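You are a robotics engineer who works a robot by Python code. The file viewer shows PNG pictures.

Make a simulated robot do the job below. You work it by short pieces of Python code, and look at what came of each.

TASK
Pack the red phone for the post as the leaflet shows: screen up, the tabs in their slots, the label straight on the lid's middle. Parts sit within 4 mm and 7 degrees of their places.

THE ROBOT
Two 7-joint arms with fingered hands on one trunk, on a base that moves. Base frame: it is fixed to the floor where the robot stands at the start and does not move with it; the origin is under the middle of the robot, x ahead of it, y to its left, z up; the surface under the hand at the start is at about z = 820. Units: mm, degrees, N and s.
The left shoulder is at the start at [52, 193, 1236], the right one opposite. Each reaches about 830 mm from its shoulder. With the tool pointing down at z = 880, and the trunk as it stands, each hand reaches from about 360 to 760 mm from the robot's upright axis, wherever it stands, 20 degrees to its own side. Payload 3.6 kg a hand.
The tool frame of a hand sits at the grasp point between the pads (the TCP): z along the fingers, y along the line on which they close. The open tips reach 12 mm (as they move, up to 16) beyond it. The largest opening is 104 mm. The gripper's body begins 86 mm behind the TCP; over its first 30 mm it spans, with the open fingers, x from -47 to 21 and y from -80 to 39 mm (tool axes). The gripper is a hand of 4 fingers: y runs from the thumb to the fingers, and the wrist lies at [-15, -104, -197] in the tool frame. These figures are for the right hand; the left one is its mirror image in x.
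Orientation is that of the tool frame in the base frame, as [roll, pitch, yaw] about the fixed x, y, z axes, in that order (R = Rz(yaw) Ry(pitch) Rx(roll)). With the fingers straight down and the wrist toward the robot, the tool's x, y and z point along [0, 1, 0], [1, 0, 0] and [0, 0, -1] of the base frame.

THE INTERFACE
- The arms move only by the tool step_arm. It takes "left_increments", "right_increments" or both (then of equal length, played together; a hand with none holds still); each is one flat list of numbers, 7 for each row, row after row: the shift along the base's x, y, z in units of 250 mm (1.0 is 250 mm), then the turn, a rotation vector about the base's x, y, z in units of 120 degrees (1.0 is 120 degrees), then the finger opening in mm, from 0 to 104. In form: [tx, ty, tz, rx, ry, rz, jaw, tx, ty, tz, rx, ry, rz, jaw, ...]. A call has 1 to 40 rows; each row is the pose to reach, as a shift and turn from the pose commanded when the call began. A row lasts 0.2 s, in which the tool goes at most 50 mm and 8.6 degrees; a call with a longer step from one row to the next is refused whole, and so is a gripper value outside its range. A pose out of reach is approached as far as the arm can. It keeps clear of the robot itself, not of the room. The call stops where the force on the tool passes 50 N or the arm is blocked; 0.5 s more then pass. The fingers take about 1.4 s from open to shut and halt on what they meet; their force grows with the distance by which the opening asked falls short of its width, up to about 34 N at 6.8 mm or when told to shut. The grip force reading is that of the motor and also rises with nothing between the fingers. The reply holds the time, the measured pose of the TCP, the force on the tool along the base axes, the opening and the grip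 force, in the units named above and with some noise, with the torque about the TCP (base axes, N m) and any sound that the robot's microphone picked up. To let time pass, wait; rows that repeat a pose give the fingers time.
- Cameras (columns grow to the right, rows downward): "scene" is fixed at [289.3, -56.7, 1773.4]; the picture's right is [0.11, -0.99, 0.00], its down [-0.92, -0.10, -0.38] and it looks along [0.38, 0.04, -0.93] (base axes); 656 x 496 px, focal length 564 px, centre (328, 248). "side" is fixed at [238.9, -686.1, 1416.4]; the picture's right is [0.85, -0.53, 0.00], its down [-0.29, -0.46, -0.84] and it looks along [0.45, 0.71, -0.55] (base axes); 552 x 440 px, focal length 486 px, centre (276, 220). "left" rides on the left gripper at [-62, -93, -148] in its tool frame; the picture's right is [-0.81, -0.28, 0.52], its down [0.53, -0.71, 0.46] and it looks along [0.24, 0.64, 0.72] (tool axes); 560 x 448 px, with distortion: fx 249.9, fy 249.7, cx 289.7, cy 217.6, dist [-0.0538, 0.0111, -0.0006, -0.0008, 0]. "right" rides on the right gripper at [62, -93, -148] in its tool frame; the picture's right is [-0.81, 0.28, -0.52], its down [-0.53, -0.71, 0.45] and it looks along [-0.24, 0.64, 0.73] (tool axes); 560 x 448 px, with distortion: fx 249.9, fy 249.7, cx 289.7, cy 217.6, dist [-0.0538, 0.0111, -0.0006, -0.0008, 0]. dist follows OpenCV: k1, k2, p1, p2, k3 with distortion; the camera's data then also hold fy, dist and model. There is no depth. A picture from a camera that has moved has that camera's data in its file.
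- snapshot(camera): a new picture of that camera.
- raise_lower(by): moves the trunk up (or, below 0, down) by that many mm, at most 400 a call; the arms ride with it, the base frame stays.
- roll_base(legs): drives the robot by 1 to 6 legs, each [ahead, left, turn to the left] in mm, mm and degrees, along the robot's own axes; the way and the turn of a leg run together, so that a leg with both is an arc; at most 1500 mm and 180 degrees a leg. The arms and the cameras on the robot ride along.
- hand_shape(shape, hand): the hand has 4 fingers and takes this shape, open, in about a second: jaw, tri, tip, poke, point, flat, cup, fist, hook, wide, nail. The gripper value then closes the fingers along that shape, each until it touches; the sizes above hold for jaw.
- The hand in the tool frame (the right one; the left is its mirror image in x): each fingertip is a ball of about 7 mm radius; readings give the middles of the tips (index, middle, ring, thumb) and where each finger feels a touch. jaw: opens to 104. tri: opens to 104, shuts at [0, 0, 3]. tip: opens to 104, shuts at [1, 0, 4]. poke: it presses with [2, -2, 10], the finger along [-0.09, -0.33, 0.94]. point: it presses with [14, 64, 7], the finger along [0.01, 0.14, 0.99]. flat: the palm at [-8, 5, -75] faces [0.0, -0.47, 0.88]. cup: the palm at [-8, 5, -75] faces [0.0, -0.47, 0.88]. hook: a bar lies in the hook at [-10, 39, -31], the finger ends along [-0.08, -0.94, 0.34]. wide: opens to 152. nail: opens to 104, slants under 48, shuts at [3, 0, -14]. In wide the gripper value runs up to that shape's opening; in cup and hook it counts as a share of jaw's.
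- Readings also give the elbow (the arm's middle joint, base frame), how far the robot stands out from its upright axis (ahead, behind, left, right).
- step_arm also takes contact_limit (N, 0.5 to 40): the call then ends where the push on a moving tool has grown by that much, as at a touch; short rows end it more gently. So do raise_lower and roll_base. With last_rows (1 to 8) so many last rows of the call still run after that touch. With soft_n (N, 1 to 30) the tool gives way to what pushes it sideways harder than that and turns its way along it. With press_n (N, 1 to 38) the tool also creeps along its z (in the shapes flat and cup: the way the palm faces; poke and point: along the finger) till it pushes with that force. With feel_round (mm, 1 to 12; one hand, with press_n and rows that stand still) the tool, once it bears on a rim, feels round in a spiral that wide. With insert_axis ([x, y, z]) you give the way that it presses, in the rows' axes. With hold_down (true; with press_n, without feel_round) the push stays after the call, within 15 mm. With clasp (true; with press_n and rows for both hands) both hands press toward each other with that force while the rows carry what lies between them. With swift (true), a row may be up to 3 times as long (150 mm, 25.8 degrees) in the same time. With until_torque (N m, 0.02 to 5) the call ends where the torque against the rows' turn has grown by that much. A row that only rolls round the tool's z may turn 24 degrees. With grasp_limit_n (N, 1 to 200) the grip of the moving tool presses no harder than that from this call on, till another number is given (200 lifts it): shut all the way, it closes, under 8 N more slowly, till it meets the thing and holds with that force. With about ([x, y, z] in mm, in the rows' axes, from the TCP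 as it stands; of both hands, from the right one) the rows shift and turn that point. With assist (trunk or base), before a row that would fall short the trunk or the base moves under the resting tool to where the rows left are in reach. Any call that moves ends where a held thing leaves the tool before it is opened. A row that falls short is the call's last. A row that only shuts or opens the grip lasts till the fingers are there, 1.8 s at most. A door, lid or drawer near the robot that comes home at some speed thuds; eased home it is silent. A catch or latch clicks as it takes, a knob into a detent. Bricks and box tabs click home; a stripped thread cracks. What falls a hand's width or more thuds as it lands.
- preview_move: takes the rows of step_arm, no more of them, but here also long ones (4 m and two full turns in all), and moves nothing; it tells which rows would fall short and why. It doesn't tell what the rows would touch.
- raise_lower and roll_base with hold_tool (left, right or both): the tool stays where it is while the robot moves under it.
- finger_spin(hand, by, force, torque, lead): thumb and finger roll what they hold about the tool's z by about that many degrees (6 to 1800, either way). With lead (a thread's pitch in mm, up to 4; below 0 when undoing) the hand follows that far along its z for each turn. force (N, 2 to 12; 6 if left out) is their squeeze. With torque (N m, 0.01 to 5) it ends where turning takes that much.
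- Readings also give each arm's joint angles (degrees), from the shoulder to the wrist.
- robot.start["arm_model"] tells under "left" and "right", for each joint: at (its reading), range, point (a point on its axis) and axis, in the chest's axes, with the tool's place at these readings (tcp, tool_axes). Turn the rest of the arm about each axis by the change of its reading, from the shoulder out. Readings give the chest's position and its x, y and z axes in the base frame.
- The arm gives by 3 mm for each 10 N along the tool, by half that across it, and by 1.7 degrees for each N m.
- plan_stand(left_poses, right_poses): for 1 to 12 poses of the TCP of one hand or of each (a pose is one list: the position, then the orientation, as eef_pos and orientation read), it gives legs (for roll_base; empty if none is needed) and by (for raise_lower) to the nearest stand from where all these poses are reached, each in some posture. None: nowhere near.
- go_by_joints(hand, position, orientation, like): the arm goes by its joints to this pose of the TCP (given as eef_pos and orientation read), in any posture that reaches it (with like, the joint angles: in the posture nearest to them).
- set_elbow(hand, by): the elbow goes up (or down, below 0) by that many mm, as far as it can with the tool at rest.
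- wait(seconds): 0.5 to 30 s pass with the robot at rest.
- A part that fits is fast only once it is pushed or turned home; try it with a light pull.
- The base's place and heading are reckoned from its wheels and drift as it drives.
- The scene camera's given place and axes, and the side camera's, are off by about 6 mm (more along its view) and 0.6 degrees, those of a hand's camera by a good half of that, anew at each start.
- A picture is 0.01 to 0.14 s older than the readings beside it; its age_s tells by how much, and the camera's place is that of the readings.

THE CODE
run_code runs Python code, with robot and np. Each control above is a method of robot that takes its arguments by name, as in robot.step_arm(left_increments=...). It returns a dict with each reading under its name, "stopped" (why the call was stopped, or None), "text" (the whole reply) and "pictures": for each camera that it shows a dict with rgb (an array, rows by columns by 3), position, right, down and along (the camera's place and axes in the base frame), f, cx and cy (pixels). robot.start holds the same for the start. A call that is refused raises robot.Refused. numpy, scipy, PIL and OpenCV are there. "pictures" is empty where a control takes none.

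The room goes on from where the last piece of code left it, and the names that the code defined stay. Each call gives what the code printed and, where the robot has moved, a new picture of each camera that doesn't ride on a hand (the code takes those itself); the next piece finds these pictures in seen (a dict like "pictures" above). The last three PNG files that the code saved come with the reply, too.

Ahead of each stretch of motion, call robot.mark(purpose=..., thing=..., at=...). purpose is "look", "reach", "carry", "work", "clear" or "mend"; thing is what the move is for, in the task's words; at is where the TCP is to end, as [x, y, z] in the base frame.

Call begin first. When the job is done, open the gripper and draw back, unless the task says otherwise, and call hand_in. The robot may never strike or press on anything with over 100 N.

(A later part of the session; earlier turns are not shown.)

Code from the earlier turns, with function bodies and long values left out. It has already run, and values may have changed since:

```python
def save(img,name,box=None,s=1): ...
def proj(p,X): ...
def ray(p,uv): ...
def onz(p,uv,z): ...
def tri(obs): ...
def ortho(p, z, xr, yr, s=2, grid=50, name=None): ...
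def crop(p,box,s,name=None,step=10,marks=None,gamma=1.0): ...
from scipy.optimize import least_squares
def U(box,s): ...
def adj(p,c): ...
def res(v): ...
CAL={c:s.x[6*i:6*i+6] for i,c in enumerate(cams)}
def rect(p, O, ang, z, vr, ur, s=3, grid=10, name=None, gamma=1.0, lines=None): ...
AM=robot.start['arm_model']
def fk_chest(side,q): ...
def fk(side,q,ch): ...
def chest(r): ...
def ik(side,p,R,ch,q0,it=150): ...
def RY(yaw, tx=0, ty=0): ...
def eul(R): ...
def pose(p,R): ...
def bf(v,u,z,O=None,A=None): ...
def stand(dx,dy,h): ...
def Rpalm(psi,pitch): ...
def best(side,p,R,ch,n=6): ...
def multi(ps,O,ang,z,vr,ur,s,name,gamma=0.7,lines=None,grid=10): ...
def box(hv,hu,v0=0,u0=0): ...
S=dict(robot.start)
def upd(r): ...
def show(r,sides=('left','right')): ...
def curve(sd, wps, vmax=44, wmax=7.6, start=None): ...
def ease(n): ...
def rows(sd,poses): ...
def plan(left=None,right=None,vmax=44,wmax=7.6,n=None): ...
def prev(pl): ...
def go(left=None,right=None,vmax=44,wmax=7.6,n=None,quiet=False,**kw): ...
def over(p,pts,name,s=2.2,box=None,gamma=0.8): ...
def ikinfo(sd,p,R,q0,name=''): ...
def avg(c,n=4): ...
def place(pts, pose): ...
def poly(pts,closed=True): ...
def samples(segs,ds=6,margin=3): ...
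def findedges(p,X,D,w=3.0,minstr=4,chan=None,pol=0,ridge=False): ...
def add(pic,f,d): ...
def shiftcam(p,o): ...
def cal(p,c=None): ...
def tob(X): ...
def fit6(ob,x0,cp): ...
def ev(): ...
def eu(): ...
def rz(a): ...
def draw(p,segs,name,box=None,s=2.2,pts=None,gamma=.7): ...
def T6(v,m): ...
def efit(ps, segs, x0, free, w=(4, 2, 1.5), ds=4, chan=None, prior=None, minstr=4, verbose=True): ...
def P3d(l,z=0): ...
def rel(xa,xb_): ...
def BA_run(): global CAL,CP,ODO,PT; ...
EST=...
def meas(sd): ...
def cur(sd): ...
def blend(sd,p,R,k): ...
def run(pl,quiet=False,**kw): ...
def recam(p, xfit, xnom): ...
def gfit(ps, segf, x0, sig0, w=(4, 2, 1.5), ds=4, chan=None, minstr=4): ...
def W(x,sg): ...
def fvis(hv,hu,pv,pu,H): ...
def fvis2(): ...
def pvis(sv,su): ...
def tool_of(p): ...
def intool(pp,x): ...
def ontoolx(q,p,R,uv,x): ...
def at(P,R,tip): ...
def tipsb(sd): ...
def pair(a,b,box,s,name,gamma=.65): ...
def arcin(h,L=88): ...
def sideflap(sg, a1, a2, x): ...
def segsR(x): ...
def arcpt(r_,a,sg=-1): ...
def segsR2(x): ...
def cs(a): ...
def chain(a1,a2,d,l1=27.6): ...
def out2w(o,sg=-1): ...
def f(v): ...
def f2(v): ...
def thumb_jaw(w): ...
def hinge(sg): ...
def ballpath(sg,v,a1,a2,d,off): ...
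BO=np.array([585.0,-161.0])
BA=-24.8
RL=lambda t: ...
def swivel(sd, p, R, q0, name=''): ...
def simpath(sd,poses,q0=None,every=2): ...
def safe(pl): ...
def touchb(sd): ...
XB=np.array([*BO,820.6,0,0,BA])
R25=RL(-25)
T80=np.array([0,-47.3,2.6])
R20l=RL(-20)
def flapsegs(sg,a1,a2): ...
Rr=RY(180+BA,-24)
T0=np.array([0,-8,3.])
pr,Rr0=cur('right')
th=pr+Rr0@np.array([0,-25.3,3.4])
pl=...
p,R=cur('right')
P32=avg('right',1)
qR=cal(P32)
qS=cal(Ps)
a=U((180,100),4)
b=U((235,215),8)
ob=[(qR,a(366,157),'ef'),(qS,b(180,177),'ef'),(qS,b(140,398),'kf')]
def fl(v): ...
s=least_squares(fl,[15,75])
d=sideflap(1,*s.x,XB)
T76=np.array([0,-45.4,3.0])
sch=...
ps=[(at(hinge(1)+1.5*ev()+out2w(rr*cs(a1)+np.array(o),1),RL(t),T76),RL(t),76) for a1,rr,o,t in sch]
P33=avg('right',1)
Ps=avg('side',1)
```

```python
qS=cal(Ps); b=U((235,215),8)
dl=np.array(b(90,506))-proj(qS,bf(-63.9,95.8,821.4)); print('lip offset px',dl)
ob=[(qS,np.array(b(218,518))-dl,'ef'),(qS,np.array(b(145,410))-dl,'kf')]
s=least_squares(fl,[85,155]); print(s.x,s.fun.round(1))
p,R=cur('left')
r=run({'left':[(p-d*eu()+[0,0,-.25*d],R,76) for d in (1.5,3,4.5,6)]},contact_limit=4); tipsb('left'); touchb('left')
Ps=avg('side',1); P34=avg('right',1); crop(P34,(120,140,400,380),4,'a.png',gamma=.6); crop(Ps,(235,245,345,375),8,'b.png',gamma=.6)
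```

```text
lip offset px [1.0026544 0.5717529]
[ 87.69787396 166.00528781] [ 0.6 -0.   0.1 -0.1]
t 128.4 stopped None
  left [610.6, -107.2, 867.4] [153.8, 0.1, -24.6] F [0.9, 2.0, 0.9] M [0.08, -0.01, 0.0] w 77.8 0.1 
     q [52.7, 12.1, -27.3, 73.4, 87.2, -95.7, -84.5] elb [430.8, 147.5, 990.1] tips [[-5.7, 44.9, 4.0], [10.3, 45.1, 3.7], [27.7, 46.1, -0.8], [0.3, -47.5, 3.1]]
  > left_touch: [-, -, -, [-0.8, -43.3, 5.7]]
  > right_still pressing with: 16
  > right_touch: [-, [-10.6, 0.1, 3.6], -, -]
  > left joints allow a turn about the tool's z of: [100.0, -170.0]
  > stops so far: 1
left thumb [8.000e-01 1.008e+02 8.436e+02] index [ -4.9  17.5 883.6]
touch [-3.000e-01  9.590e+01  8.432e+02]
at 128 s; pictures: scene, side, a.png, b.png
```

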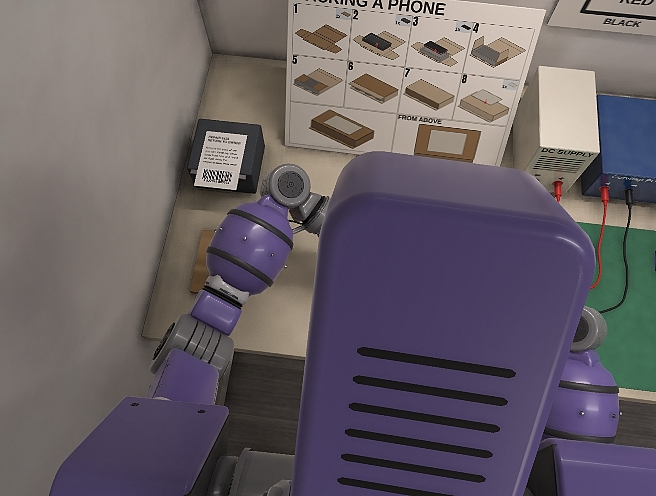

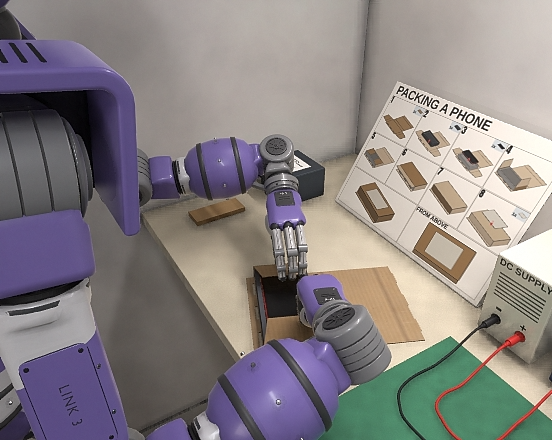

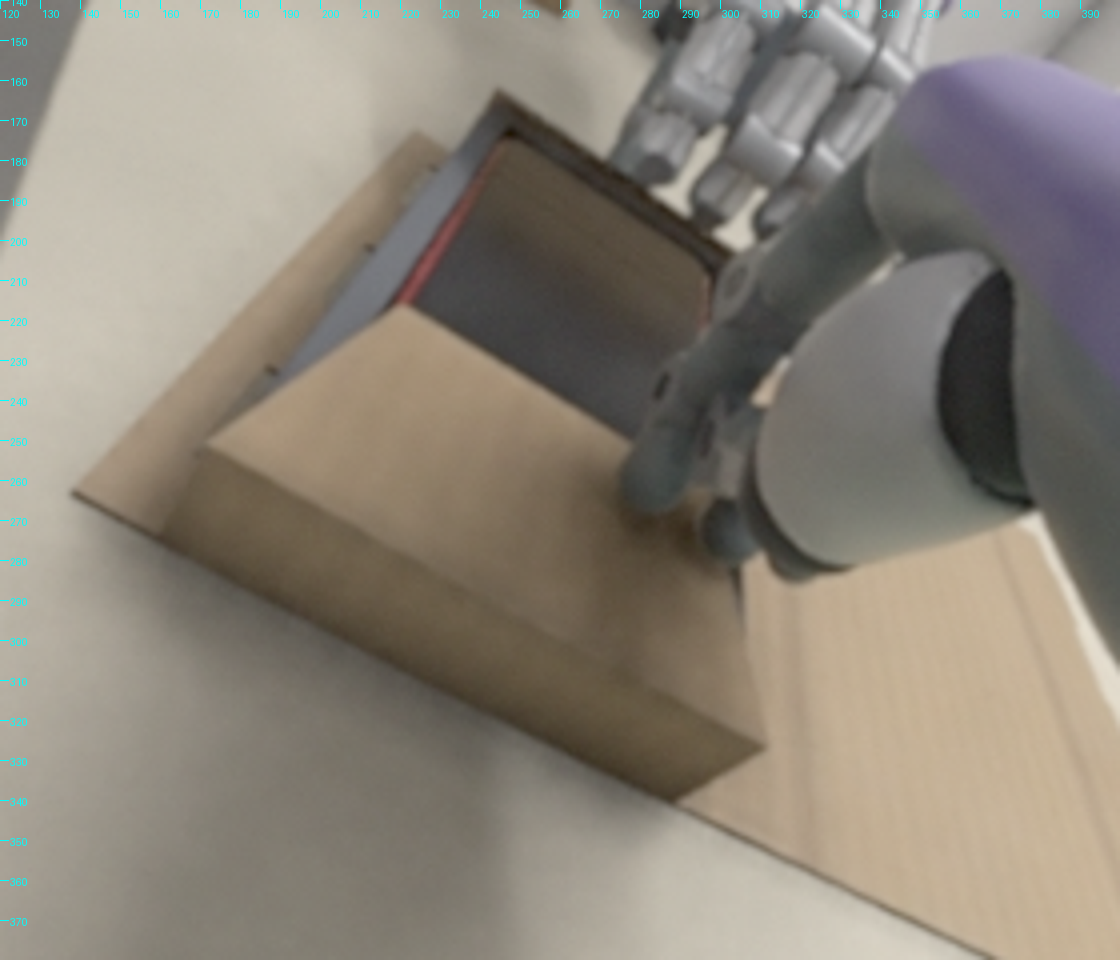

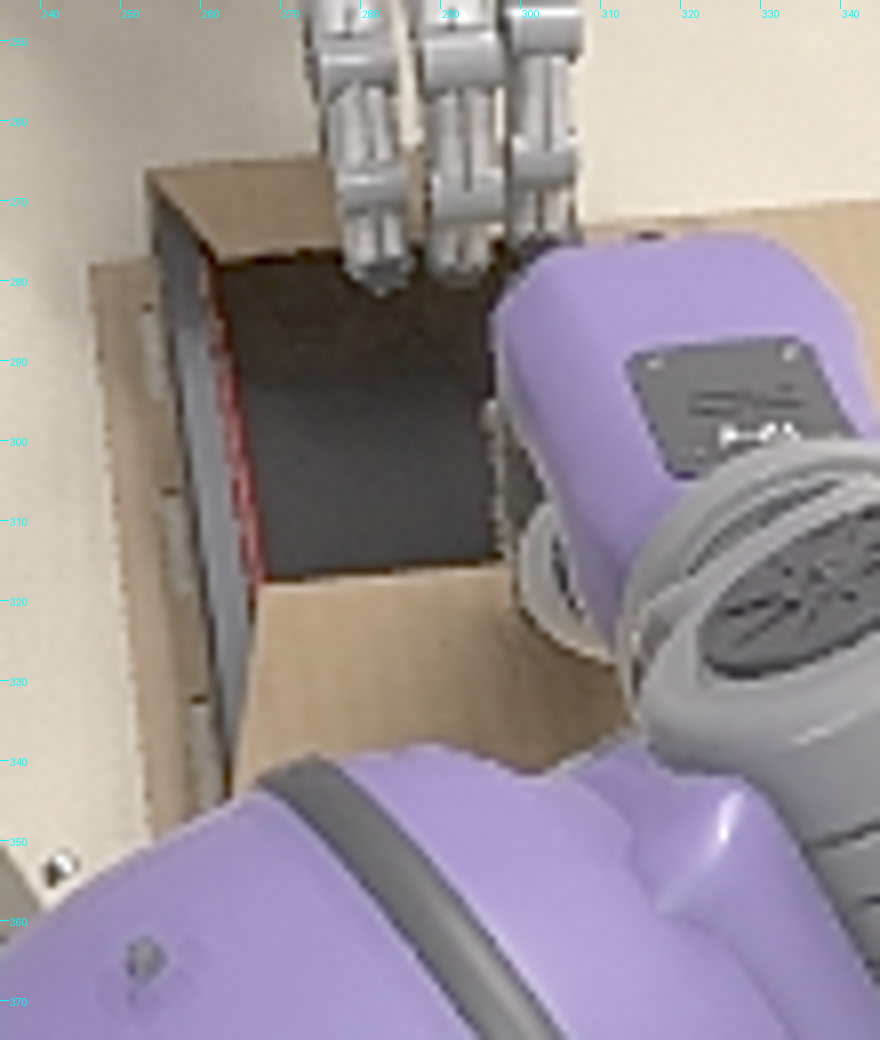

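```python
import inspect
ps={c:cal(avg(c,3)) for c in('scene','side','left','right')}
crop(ps['scene'],(0,0,656,496),1.8,'a.png',step=40,gamma=.8)
crop(ps['side'],(0,0,552,440),2.2,'b.png',step=40,gamma=.8)
crop(ps['right'],(0,0,560,448),2.2,'c.png',step=40,gamma=.7)
print({k:S[k] for k in S if k not in('arm_model',)})
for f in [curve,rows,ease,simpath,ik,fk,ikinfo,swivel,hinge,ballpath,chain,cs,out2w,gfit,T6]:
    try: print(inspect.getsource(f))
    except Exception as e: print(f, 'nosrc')
```

```text
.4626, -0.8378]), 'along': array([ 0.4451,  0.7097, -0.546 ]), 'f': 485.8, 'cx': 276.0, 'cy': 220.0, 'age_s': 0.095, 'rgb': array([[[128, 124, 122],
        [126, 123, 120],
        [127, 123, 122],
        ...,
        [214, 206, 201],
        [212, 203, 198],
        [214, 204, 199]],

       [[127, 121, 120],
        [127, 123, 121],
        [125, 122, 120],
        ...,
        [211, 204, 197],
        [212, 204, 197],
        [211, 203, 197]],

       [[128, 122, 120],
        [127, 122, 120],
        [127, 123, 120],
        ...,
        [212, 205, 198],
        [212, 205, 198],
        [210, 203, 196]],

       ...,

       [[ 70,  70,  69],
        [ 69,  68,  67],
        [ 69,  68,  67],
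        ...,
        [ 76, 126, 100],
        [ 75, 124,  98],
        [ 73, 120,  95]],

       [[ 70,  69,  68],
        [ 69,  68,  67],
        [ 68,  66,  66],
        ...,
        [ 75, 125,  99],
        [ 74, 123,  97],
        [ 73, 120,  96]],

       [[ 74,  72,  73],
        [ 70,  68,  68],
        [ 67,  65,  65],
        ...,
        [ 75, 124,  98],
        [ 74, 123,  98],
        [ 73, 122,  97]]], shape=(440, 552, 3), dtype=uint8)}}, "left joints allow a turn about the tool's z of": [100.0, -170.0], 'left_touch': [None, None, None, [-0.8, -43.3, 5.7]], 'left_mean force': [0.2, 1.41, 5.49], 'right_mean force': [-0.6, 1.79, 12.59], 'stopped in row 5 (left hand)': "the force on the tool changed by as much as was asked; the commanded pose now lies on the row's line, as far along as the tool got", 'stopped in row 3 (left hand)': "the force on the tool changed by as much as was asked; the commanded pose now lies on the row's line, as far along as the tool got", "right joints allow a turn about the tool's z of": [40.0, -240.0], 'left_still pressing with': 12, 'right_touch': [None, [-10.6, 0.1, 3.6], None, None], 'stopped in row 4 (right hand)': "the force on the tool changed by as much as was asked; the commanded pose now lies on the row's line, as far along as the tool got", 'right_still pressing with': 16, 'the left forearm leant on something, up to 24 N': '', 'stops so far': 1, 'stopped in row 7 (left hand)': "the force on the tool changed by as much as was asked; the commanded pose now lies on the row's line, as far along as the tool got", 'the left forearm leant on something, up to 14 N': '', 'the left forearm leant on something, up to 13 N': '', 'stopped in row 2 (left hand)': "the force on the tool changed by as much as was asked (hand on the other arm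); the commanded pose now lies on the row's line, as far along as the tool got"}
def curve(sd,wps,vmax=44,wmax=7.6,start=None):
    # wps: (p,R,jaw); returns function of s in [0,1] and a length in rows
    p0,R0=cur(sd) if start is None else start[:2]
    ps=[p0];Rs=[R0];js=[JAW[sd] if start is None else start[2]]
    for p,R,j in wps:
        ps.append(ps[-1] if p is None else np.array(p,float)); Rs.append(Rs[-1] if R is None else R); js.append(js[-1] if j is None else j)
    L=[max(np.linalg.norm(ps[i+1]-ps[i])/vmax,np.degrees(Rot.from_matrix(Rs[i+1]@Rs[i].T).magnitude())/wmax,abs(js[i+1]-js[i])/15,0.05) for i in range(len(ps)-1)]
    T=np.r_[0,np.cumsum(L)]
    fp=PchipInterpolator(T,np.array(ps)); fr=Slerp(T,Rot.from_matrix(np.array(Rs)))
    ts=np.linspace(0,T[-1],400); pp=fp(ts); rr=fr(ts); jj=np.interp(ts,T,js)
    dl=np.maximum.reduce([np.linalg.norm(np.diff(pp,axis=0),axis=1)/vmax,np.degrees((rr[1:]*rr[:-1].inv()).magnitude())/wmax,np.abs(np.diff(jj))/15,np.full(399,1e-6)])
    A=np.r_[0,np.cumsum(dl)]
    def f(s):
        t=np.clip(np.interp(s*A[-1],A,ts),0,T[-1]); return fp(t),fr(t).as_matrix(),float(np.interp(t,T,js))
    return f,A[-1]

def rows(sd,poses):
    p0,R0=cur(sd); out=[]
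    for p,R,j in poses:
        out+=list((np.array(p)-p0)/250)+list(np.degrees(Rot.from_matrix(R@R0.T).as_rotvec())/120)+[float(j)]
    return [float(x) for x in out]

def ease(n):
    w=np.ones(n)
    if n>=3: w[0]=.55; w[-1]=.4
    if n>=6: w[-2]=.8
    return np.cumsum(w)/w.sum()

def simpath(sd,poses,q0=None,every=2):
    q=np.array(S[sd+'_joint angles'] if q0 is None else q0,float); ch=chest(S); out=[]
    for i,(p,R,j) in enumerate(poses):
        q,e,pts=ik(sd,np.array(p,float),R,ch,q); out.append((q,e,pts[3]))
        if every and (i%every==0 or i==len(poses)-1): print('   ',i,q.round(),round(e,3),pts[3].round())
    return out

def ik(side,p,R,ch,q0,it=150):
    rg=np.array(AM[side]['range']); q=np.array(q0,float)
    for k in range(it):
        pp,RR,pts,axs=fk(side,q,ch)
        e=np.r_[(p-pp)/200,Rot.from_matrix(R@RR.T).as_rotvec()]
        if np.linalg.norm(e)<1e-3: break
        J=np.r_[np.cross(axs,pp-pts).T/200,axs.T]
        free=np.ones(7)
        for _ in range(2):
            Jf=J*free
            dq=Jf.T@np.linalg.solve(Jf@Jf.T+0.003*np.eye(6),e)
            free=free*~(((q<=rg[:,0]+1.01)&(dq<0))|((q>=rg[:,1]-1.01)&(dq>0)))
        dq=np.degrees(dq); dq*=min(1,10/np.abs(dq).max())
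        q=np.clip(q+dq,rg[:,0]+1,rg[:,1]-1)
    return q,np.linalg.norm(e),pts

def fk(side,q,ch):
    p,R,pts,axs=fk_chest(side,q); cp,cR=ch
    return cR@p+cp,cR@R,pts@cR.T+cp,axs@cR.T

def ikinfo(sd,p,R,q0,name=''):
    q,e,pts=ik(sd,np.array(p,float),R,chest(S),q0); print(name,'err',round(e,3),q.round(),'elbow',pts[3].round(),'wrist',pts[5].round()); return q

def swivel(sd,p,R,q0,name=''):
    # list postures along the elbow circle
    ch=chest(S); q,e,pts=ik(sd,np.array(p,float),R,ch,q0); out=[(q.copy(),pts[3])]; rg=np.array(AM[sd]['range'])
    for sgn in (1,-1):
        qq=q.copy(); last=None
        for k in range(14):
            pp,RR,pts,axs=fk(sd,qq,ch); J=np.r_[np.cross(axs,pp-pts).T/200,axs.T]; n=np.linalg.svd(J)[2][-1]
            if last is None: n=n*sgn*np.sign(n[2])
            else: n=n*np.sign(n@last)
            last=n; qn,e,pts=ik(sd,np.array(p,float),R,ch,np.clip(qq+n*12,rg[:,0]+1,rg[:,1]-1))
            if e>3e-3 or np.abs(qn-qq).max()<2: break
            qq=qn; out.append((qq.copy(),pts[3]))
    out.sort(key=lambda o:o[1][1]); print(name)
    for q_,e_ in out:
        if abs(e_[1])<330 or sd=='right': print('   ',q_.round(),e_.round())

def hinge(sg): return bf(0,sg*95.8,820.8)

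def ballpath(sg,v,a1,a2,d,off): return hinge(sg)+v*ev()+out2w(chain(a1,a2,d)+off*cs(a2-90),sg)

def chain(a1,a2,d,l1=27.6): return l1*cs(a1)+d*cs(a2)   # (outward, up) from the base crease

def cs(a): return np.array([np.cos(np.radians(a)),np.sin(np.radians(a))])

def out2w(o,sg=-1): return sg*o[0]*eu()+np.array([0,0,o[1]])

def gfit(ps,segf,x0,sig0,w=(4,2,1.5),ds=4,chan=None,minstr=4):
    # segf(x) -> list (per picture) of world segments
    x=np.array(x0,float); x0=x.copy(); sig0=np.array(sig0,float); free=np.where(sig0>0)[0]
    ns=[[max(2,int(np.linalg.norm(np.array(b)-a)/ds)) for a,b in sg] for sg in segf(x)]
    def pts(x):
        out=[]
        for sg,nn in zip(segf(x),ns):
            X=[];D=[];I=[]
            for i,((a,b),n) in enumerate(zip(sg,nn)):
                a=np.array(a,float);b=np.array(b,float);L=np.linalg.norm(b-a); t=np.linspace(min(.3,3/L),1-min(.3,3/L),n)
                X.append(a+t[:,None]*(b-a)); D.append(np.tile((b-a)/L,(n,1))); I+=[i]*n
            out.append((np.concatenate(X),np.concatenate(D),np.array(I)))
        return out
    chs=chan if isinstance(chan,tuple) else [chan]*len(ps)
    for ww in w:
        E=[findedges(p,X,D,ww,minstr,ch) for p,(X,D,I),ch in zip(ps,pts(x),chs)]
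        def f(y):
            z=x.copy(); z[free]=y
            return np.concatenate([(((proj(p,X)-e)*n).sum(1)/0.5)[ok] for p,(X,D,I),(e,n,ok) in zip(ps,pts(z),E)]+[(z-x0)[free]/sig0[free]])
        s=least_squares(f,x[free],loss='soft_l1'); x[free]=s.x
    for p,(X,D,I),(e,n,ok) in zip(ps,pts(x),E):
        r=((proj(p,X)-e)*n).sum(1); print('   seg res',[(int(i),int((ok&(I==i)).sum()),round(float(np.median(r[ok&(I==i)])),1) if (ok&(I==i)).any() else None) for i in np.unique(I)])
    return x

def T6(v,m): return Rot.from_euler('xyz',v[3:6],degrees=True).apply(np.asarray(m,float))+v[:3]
at 128 s; pictures: a.png, b.png, c.png
```

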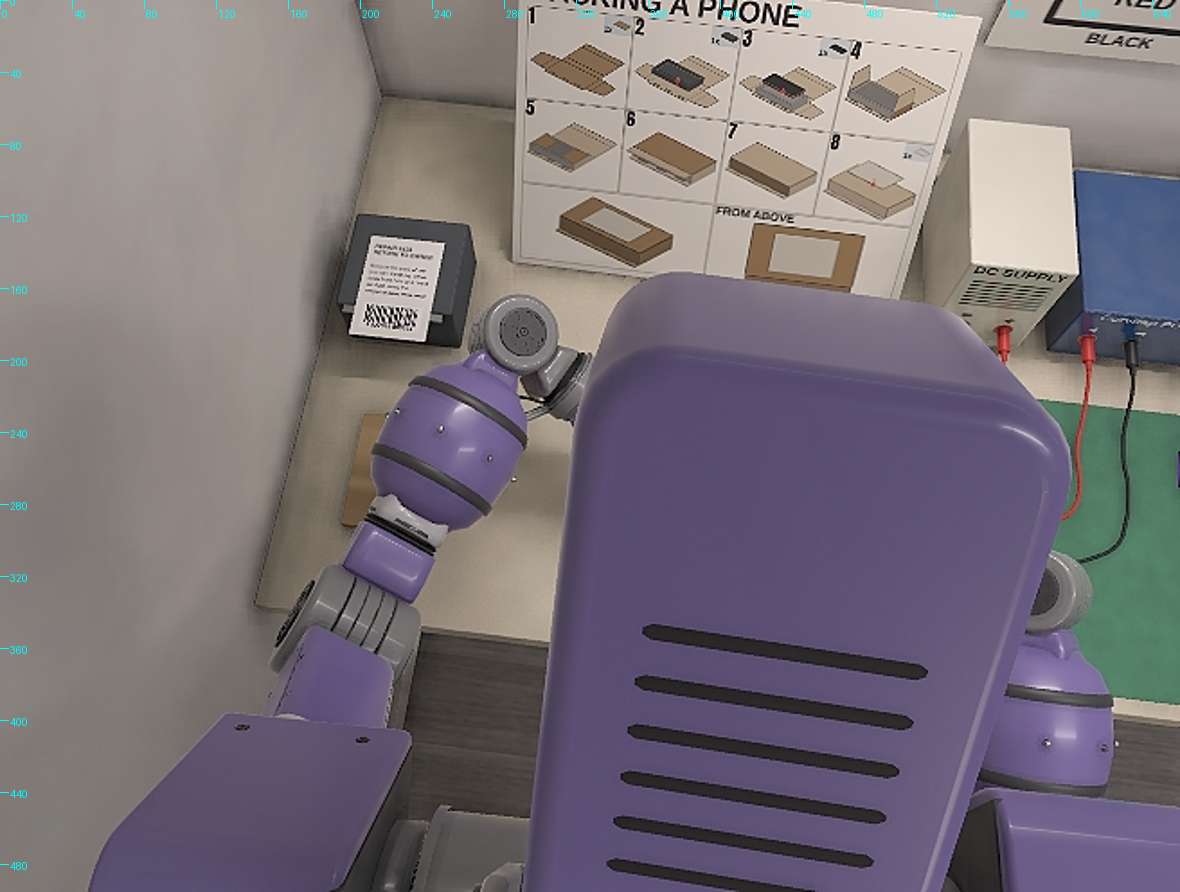

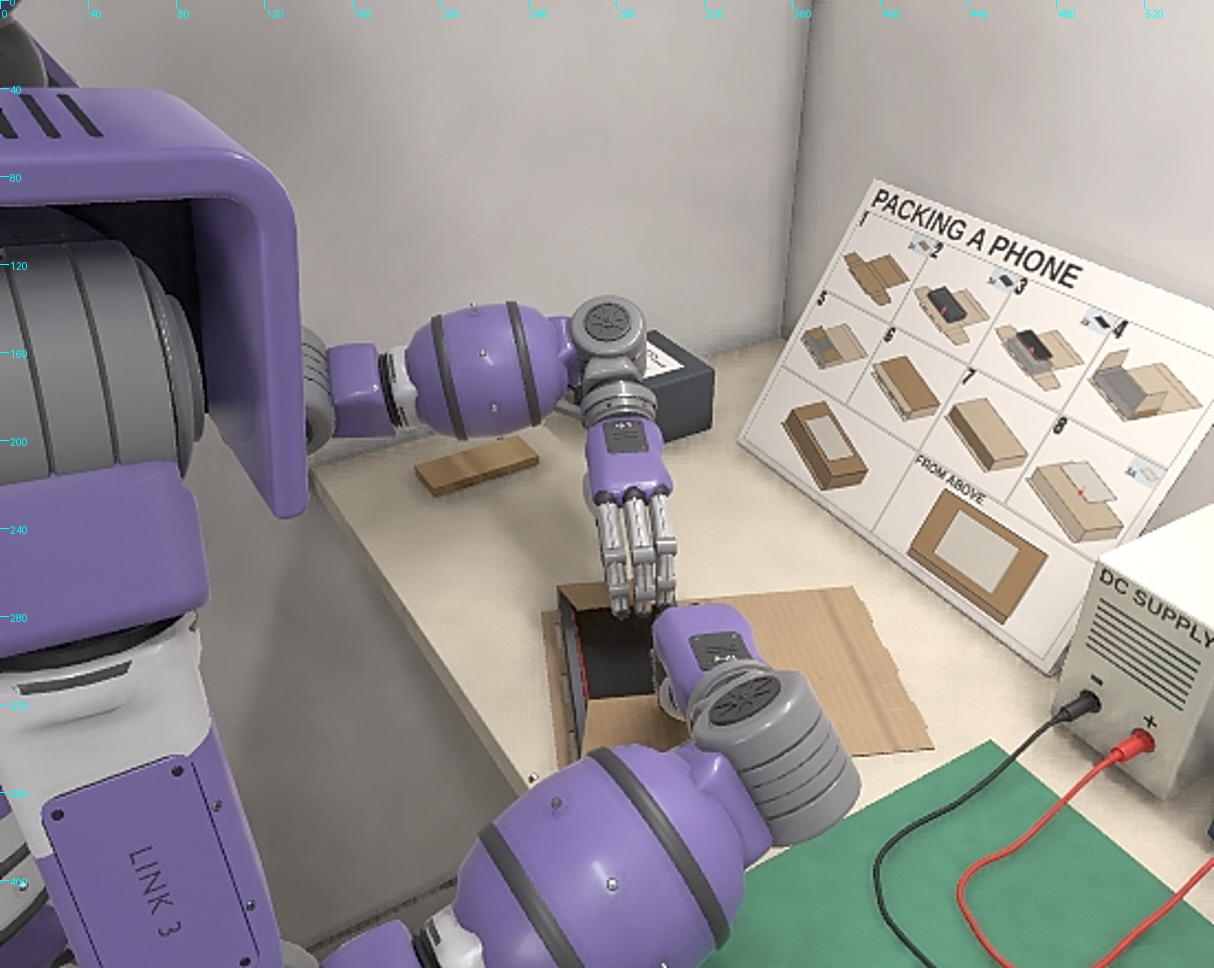

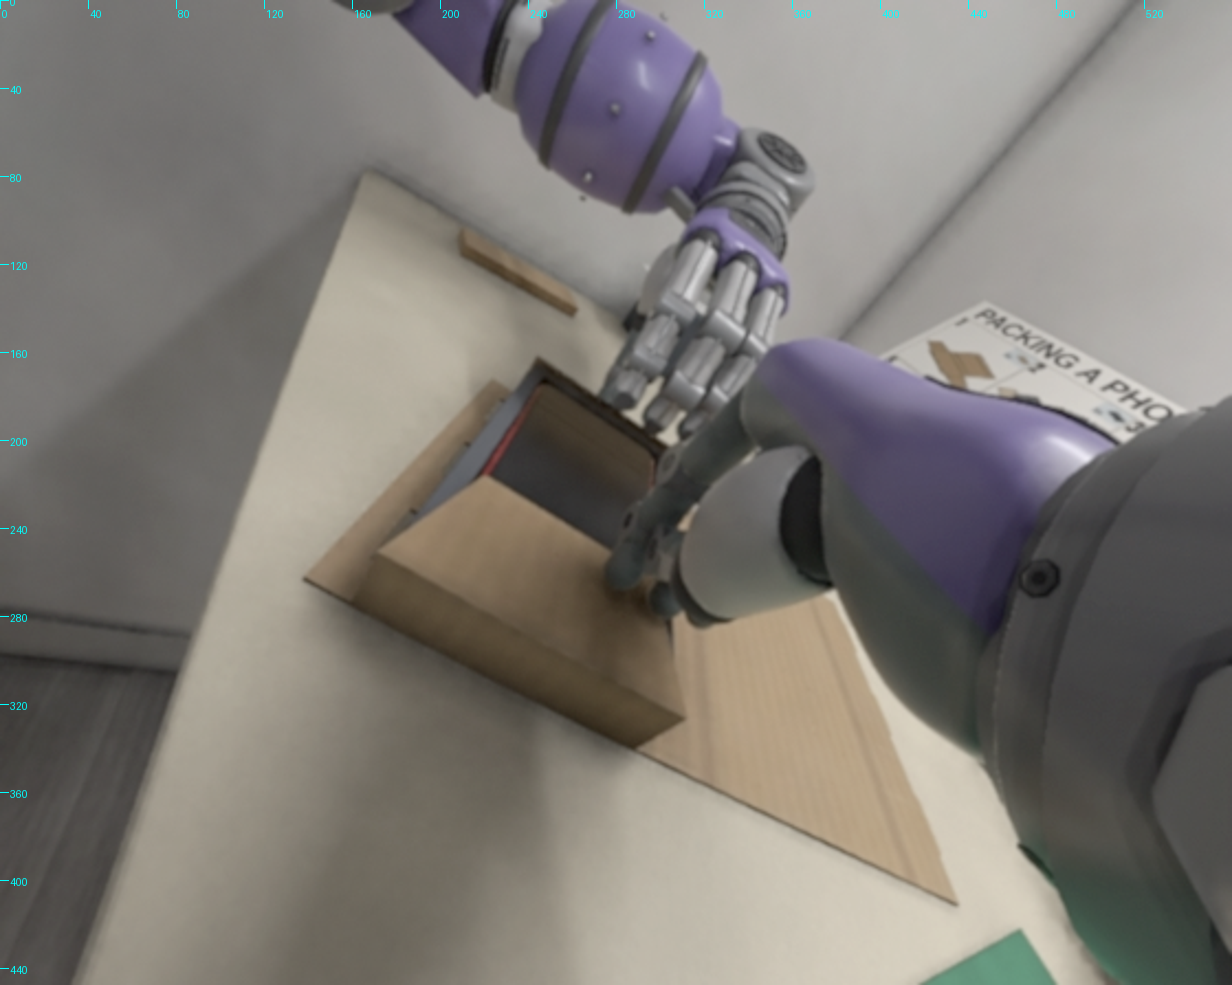

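```python
pR=cal(avg('right',6)); pS=cal(avg('side',4))
def segR(x):
    f=lambda v,u,z=821.0: bf(v,u,z,x[:2],x[2])
    return [[(f(-63.9,-93,821.4),f(-63.9,90,821.4)),(f(56,-95.8,820.8),f(210,-95.8,820.8)),(f(213,-93,821.4),f(213,-78,821.4)),(f(213,-46,821.4),f(213,-16,821.4)),(f(213,16,821.4),f(213,46,821.4))]]
x=gfit([pR],segR,[BO[0],BO[1],BA],[3,3,1.5]); print(x, tob([x[0],x[1],0]))
def segS(x):
    f=lambda v,u,z=821.0: bf(v,u,z,x[:2],x[2])
    return [[(f(-63.9,-93,820.8),f(-63.9,90,820.8)),(f(100,95.8,821.4),f(210,95.8,821.4)),(f(170,-95.8,820.8),f(210,-95.8,820.8)),(f(213,-93,821.4),f(213,-78,821.4)),(f(213,-46,821.4),f(213,-16,821.4)),(f(213,16,821.4),f(213,46,821.4)),(f(213,78,821.4),f(213,93,821.4))]]
xs=gfit([pS],segS,[BO[0],BO[1],BA],[3,3,1.5]); print(xs, tob([xs[0],xs[1],0]))
draw(pR,segR(x)[0],'a.png',(120,140,460,430),3.5); draw(pS,segS(xs)[0],'b.png',(230,250,440,370),5.5)
q0=S['left_joint angles']
for ty in (0,-30,-45,-55,30,45):
  for yaw in (BA,):
    R=RY(yaw,0,ty); print(ty,'z in box',(rz(-BA)@R[:,2]).round(2) if callable(rz) else None)
    ikinfo('left',bf(-28,0,856),R,q0,str(ty))
print(CAL,ODO)
```

```text
seg res [(0, 45, -0.0), (1, 38, -0.0), (2, 3, -0.1), (3, 7, -0.2), (4, 7, -0.2)]
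[ 585.25516585 -161.53950397  -25.08397767] [ 0.45792987 -0.38271971  0.        ]
   seg res [(0, 43, 0.0), (1, 27, 0.2), (2, 9, -0.5), (3, 3, -0.2), (4, 7, -0.1), (5, 7, -0.1), (6, 3, -0.1)]
[ 584.81330651 -162.75524514  -25.19841954] [ 0.56676508 -1.67168098  0.        ]
0 z in box [-0. -0. -1.]
0 err 0.0 [ 51.  11. -43.  97.  63. -93. -60.] elbow [418. 135. 978.] wrist [ 617.  -61. 1053.]
-30 z in box [-0.5  -0.   -0.87]
-30 err 0.0 [  64.   -0.  -46.   62.   75. -107.  -56.] elbow [ 473.   72. 1022.] wrist [ 705. -101. 1019.]
-45 z in box [-0.71 -0.   -0.71]
-45 err 0.0 [  74.  -10.  -47.   31.   77. -111.  -63.] elbow [ 497.   18. 1067.] wrist [ 740. -117.  985.]
-55 z in box [-0.82 -0.   -0.57]
-55 err 0.079 [  77.  -14.  -48.   19.   79. -113.  -63.] elbow [ 504.  -18. 1101.] wrist [ 743. -116.  970.]
30 z in box [ 0.5  -0.   -0.87]
30 err 0.001 [ 33.  18. -39. 117.  48. -74. -77.] elbow [329. 174. 945.] wrist [ 526.  -18. 1034.]
45 z in box [ 0.71 -0.   -0.71]
45 err 0.0 [ 22.  19. -35. 121.  45. -61. -91.] elbow [272. 181. 936.] wrist [ 486.   -0. 1006.]
{'scene': array([ 1.17476115, -1.31083668, -7.28656984, -0.11834935,  0.22470466,
        0.20456499]), 'side': array([ 0.3600694 , -2.28203629,  5.88915274, -0.01373909, -0.18360798,
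        0.07329777]), 'left': array([ 0.04264635,  1.87058114, -2.62131674,  0.05584496, -0.05031841,
        0.03483634]), 'right': array([ 0.76292977, -0.05733656, -4.51768907, -0.03732781, -0.25648092,
        0.26896166])} [-1.12445318 -0.99369528 -0.18570878]
at 128 s; pictures: a.png, b.png
```

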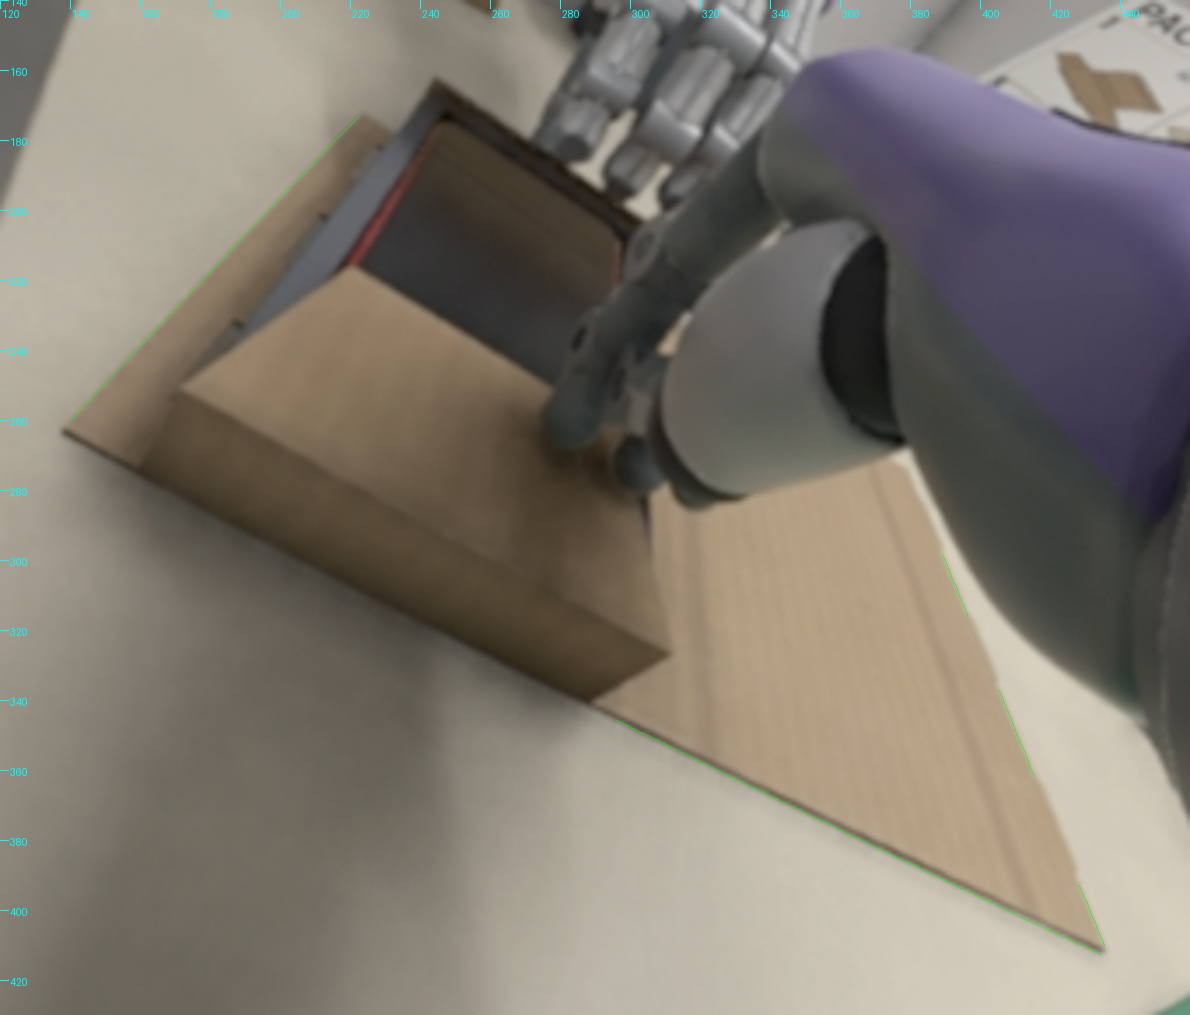

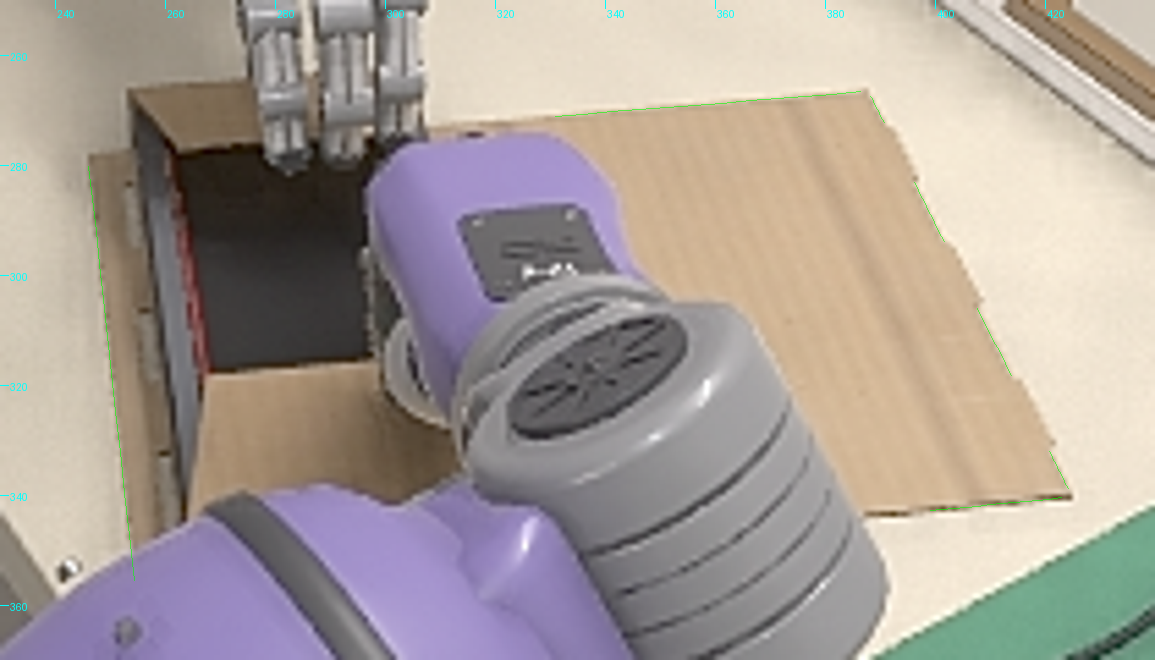

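```python
BO=np.array([585.1,-162.0]); BA=-25.1
print(np.array(AM['left']['range']).T, np.array(AM['right']['range']).T)
def handpts(sd,p,R,w):
    # crude spheres (centre, radius) of a hand in jaw shape
    m=-1 if sd=='left' else 1; out=[]
    def cap(a,b,r,n=5):
        for t in np.linspace(0,1,n): out.append((np.array(a,float)*(1-t)+np.array(b,float)*t,r))
    for xi in (6,-11,-28):
        k=(xi,max(51,w/2+13),-26); cap((xi,w/2+7,3),k,8); cap(k,(xi,28,-85),9,7)
    k=(0,-max(45,w/2+6),-40); cap((0,-w/2-7,2),k,9); cap(k,(-3,-52,-95),16,6)
    for x_ in(-30,4): 
        cap((x_,22,-100),(x_,-60,-105),18); cap((x_,-10,-125),(x_,-80,-135),22)
    cap((-15,-70,-145),(-15,-104,-197),42,3); out.append((np.array([62,-93,-148.]),22)); out.append((np.array([70,-105,-165.]),22))
    C=np.array([o[0]*[m,1,1] for o in out]); return C@R.T+p,np.array([o[1] for o in out])
def gap(a,b):
    D=np.linalg.norm(a[0][:,None]-b[0][None],axis=2)-a[1][:,None]-b[1][None]; i,j=np.unravel_index(D.argmin(),D.shape); return round(D.min(),1),int(i),int(j)
def tipL(w): return np.array([0,-(w/2+7.4),2.8])
def idxL(w): return np.array([-6,w/2+7,3.3])
tipsb('left'); tipsb('right')
HR=handpts('right',*meas('right'),2)
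print('now',gap(handpts('left',*meas('left'),76),HR))
sch=[(-2,101.0,848,-26,3,76),(-7,99.5,853,-26,9,76),(-13,95,855.6,-25,16,76),(-19,89,856.6,-24,23,77),(-24,82,856.6,-21,30,80),(-27,75,856.3,-17,36,84),(-29,68,855.8,-13,41,89),(-29,62,855.4,-9,45,93),(-29,57,855,-6,47,96),(-29,55,854.5,-4,48,96)]
psL=[]
for v,u,z,tx,ty,w in sch:
    R=RY(BA,tx,ty); p=at(bf(v,u,z),R,tipL(w)); psL.append((p,R,w))
    print(tob(p+R@idxL(w)).round(1),gap(handpts('left',p,R,w),HR))
simpath('left',psL,every=3); prev({'left':psL})
```

```text
[[ -66.  -23. -147.    2. -164. -115. -172.]
 [ 170.  147.  147.  144.  164.  115.  172.]] [[ -66.  -23. -147.    2. -164. -115. -172.]
 [ 170.  147.  147.  144.  164.  115.  172.]]
left thumb [-3.000e-01  1.017e+02  8.436e+02] index [ -5.5  18.3 883.6]
right thumb [ 26.4 -51.6 867.1] index [ 18.3 -60.3 855.9]
now (np.float64(32.5), 25, 17)
[ -8.   19.4 886.9] (np.float64(33.0), 24, 17)
[-12.8  17.6 891.3] (np.float64(30.8), 24, 5)
[-18.6  12.2 891.9] (np.float64(26.8), 24, 5)
[-24.3   4.4 891.2] (np.float64(21.9), 24, 5)
[-28.9  -7.4 887.2] (np.float64(14.6), 24, 5)
[-31.6 -20.2 881.3] (np.float64(8.7), 24, 5)
[-33.2 -33.7 874.9] (np.float64(9.0), 24, 5)
[-32.9 -44.8 867.7] (np.float64(11.9), 24, 3)
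[-32.7 -53.3 861.8] (np.float64(14.5), 24, 2)
[-32.6 -55.5 857.4] (np.float64(15.2), 24, 2)
    0 [ 51.  13. -26.  78.  87. -94. -85.] 0.0 [418. 154. 982.]
    3 [ 35.  18. -21. 101.  82. -80. -90.] 0.0 [340. 180. 950.]
    6 [ 21.  18. -24. 117.  64. -65. -97.] 0.0 [270. 179. 935.]
    9 [  17.   16.  -29.  121.   50.  -60. -100.] 0.0 [247. 169. 932.]
rows {'left': 10} every row is in reach
left fingertips at the last pose, as now bent (base frame): [[537.0, -191.0, 855.0], [548.0, -195.0, 868.0], [555.0, -198.0, 883.0], [580.0, -108.0, 854.0]]
at 128 s; pictures: scene, side
```

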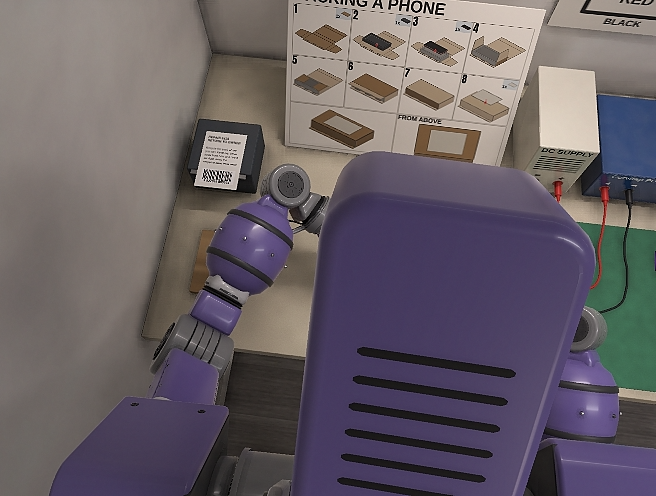

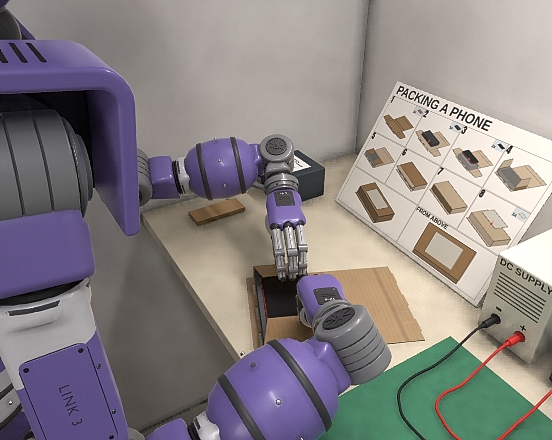

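```python
sch=[(-3,100.5,847.5,-26,4,76),(-9,99.3,852.5,-26,11.5,76),(-16,95.5,855.4,-26,19.5,76),(-22,90,856.5,-25,27,76),(-27,84,856.6,-23,34.5,78),(-29,77,856.4,-20,41.5,82),(-30,70,856,-15,46.5,87),(-30,63,855.5,-9,48,92),(-30,58,855,-5,48,95),(-30,55,854.6,-3,48,96)]
psL=[]
for v,u,z,tx,ty,w in sch:
    R=RY(BA,tx,ty); p=at(bf(v,u,z),R,tipL(w)); psL.append((p,R,w))
print([gap(handpts('left',*x_),HR)[0] for x_ in psL])
robot.mark(purpose='work',thing='left side flap of the box',at=[float(v) for v in psL[-1][0]])
r=run(safe({'left':psL})); tipsb('left'); touchb('left')
P35=avg('right',1); P35l=avg('left',1)
crop(P35,(120,120,400,380),4,'a.png',gamma=.6); crop(P35l,(0,0,560,448),2,'b.png',gamma=.65,step=20)
```

```text
[np.float64(32.6), np.float64(31.0), np.float64(29.3), np.float64(26.6), np.float64(22.4), np.float64(16.1), np.float64(11.8), np.float64(13.6), np.float64(15.0), np.float64(16.2)]
left elbow y max 184 err 0.0 q end [  16.   14.  -28.  121.   48.  -62. -101.]
t 130.9 stopped None
  left [555.5, -149.1, 860.8] [175.5, -48.4, -21.7] F [-0.5, 0.9, 2.2] M [0.11, -0.07, 0.04] w 96.6 0.0 
     q [15.5, 14.7, -27.9, 121.5, 48.4, -61.2, -101.3] elb [241.5, 160.7, 927.6] tips [[-5.6, 54.3, 3.9], [11.1, 55.0, 3.7], [28.4, 55.4, 1.6], [0.5, -48.5, 3.9]]
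  > left_touch: [-, -, -, [-5.2, -48.6, 9.5]]
  > right_still pressing with: 16
  > right_touch: [[6.7, 5.1, 0.3], [-10.2, -4.0, 1.3], -, -]
  > left joints allow a turn about the tool's z of: [200.0, -40.0]
  > stops so far: 1
left thumb [-29.1  47.4 856.1] index [-33.  -55.5 856.9]
touch [-28.6  47.1 848.1]
at 131 s; pictures: scene, side, a.png, b.png
```

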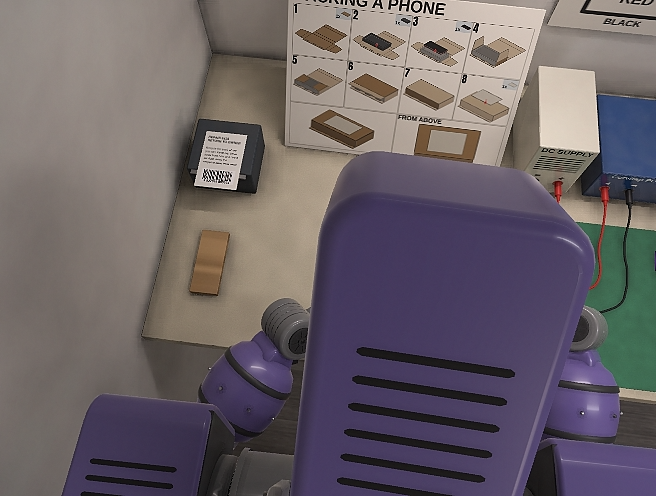

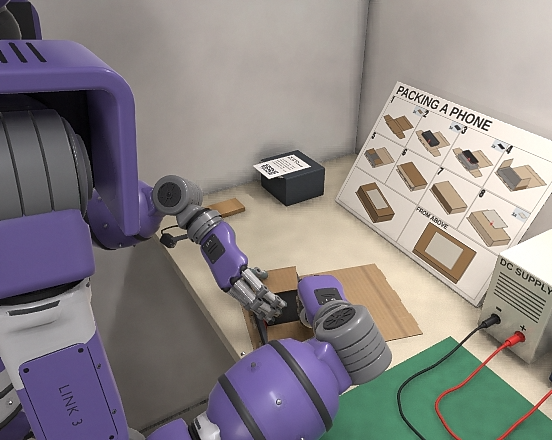

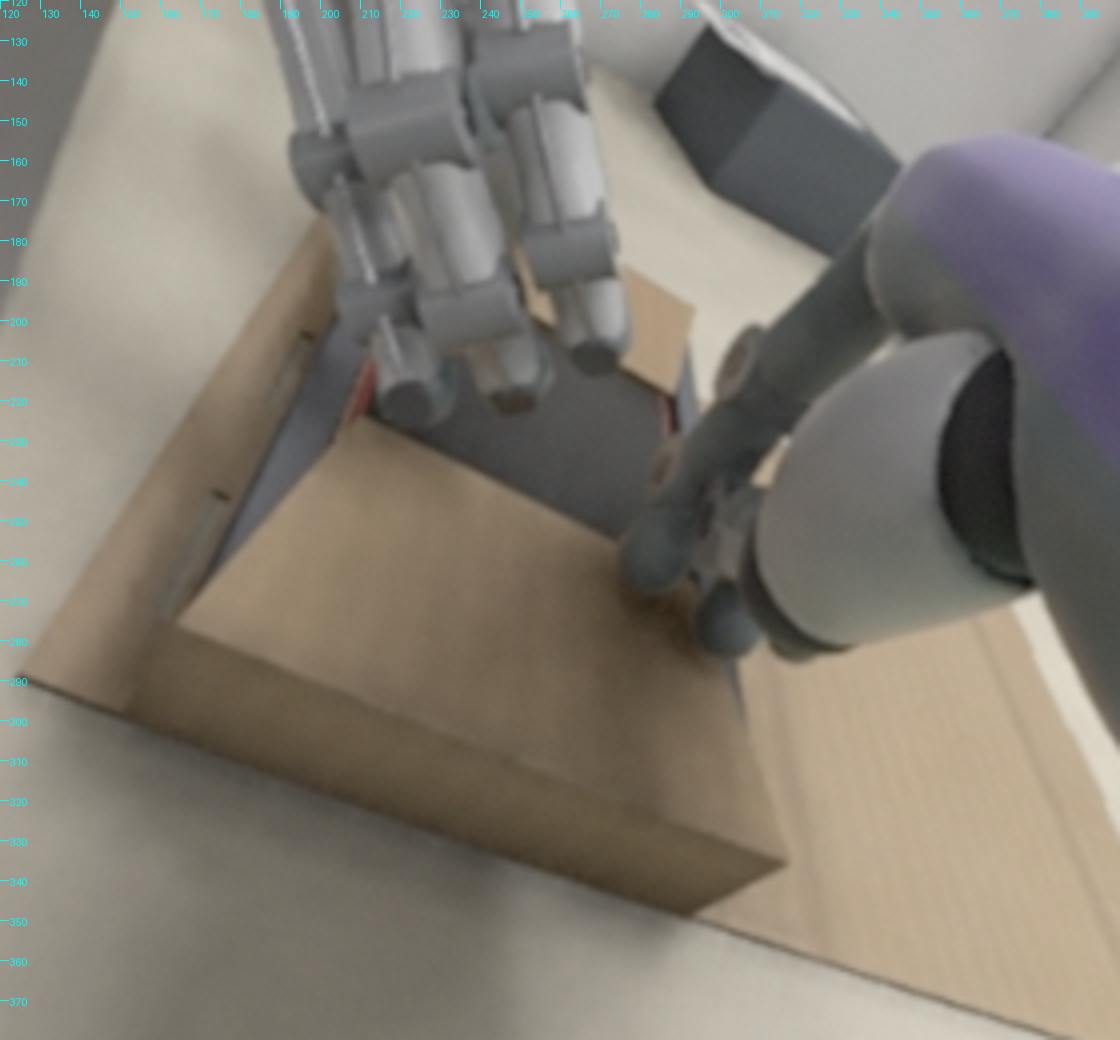

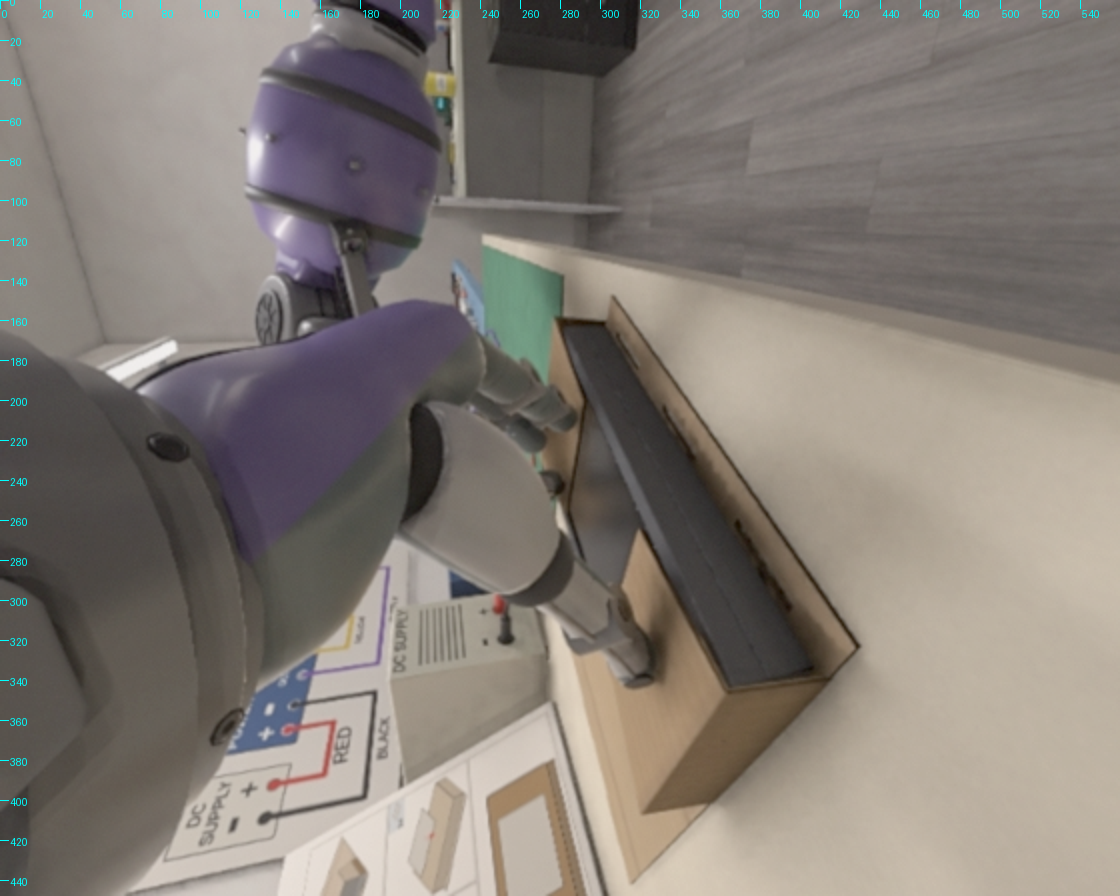

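```python
pR=cal(avg('right',4)); pS=cal(avg('side',4)); pL=cal(avg('left',4))
b=U((120,120),4)
c1=onz(pR,b(15,676),821); print(tob(c1))
bl=U((0,0),2); print(tob(onz(pL,bl(860,647),821)),tob(onz(pL,bl(612,294),821)))
crop(pS,(220,230,440,380),5,'a.png',gamma=.7); crop(pR,(100,120,460,448),3.2,'b.png',gamma=.6,step=20)
```

```text
[ -60.24532137 -117.27429978  821.        ]
[-83.80317125  72.88238958 821.        ] [ -59.36700585 -118.34842757  821.        ]
at 131 s; pictures: a.png, b.png
```

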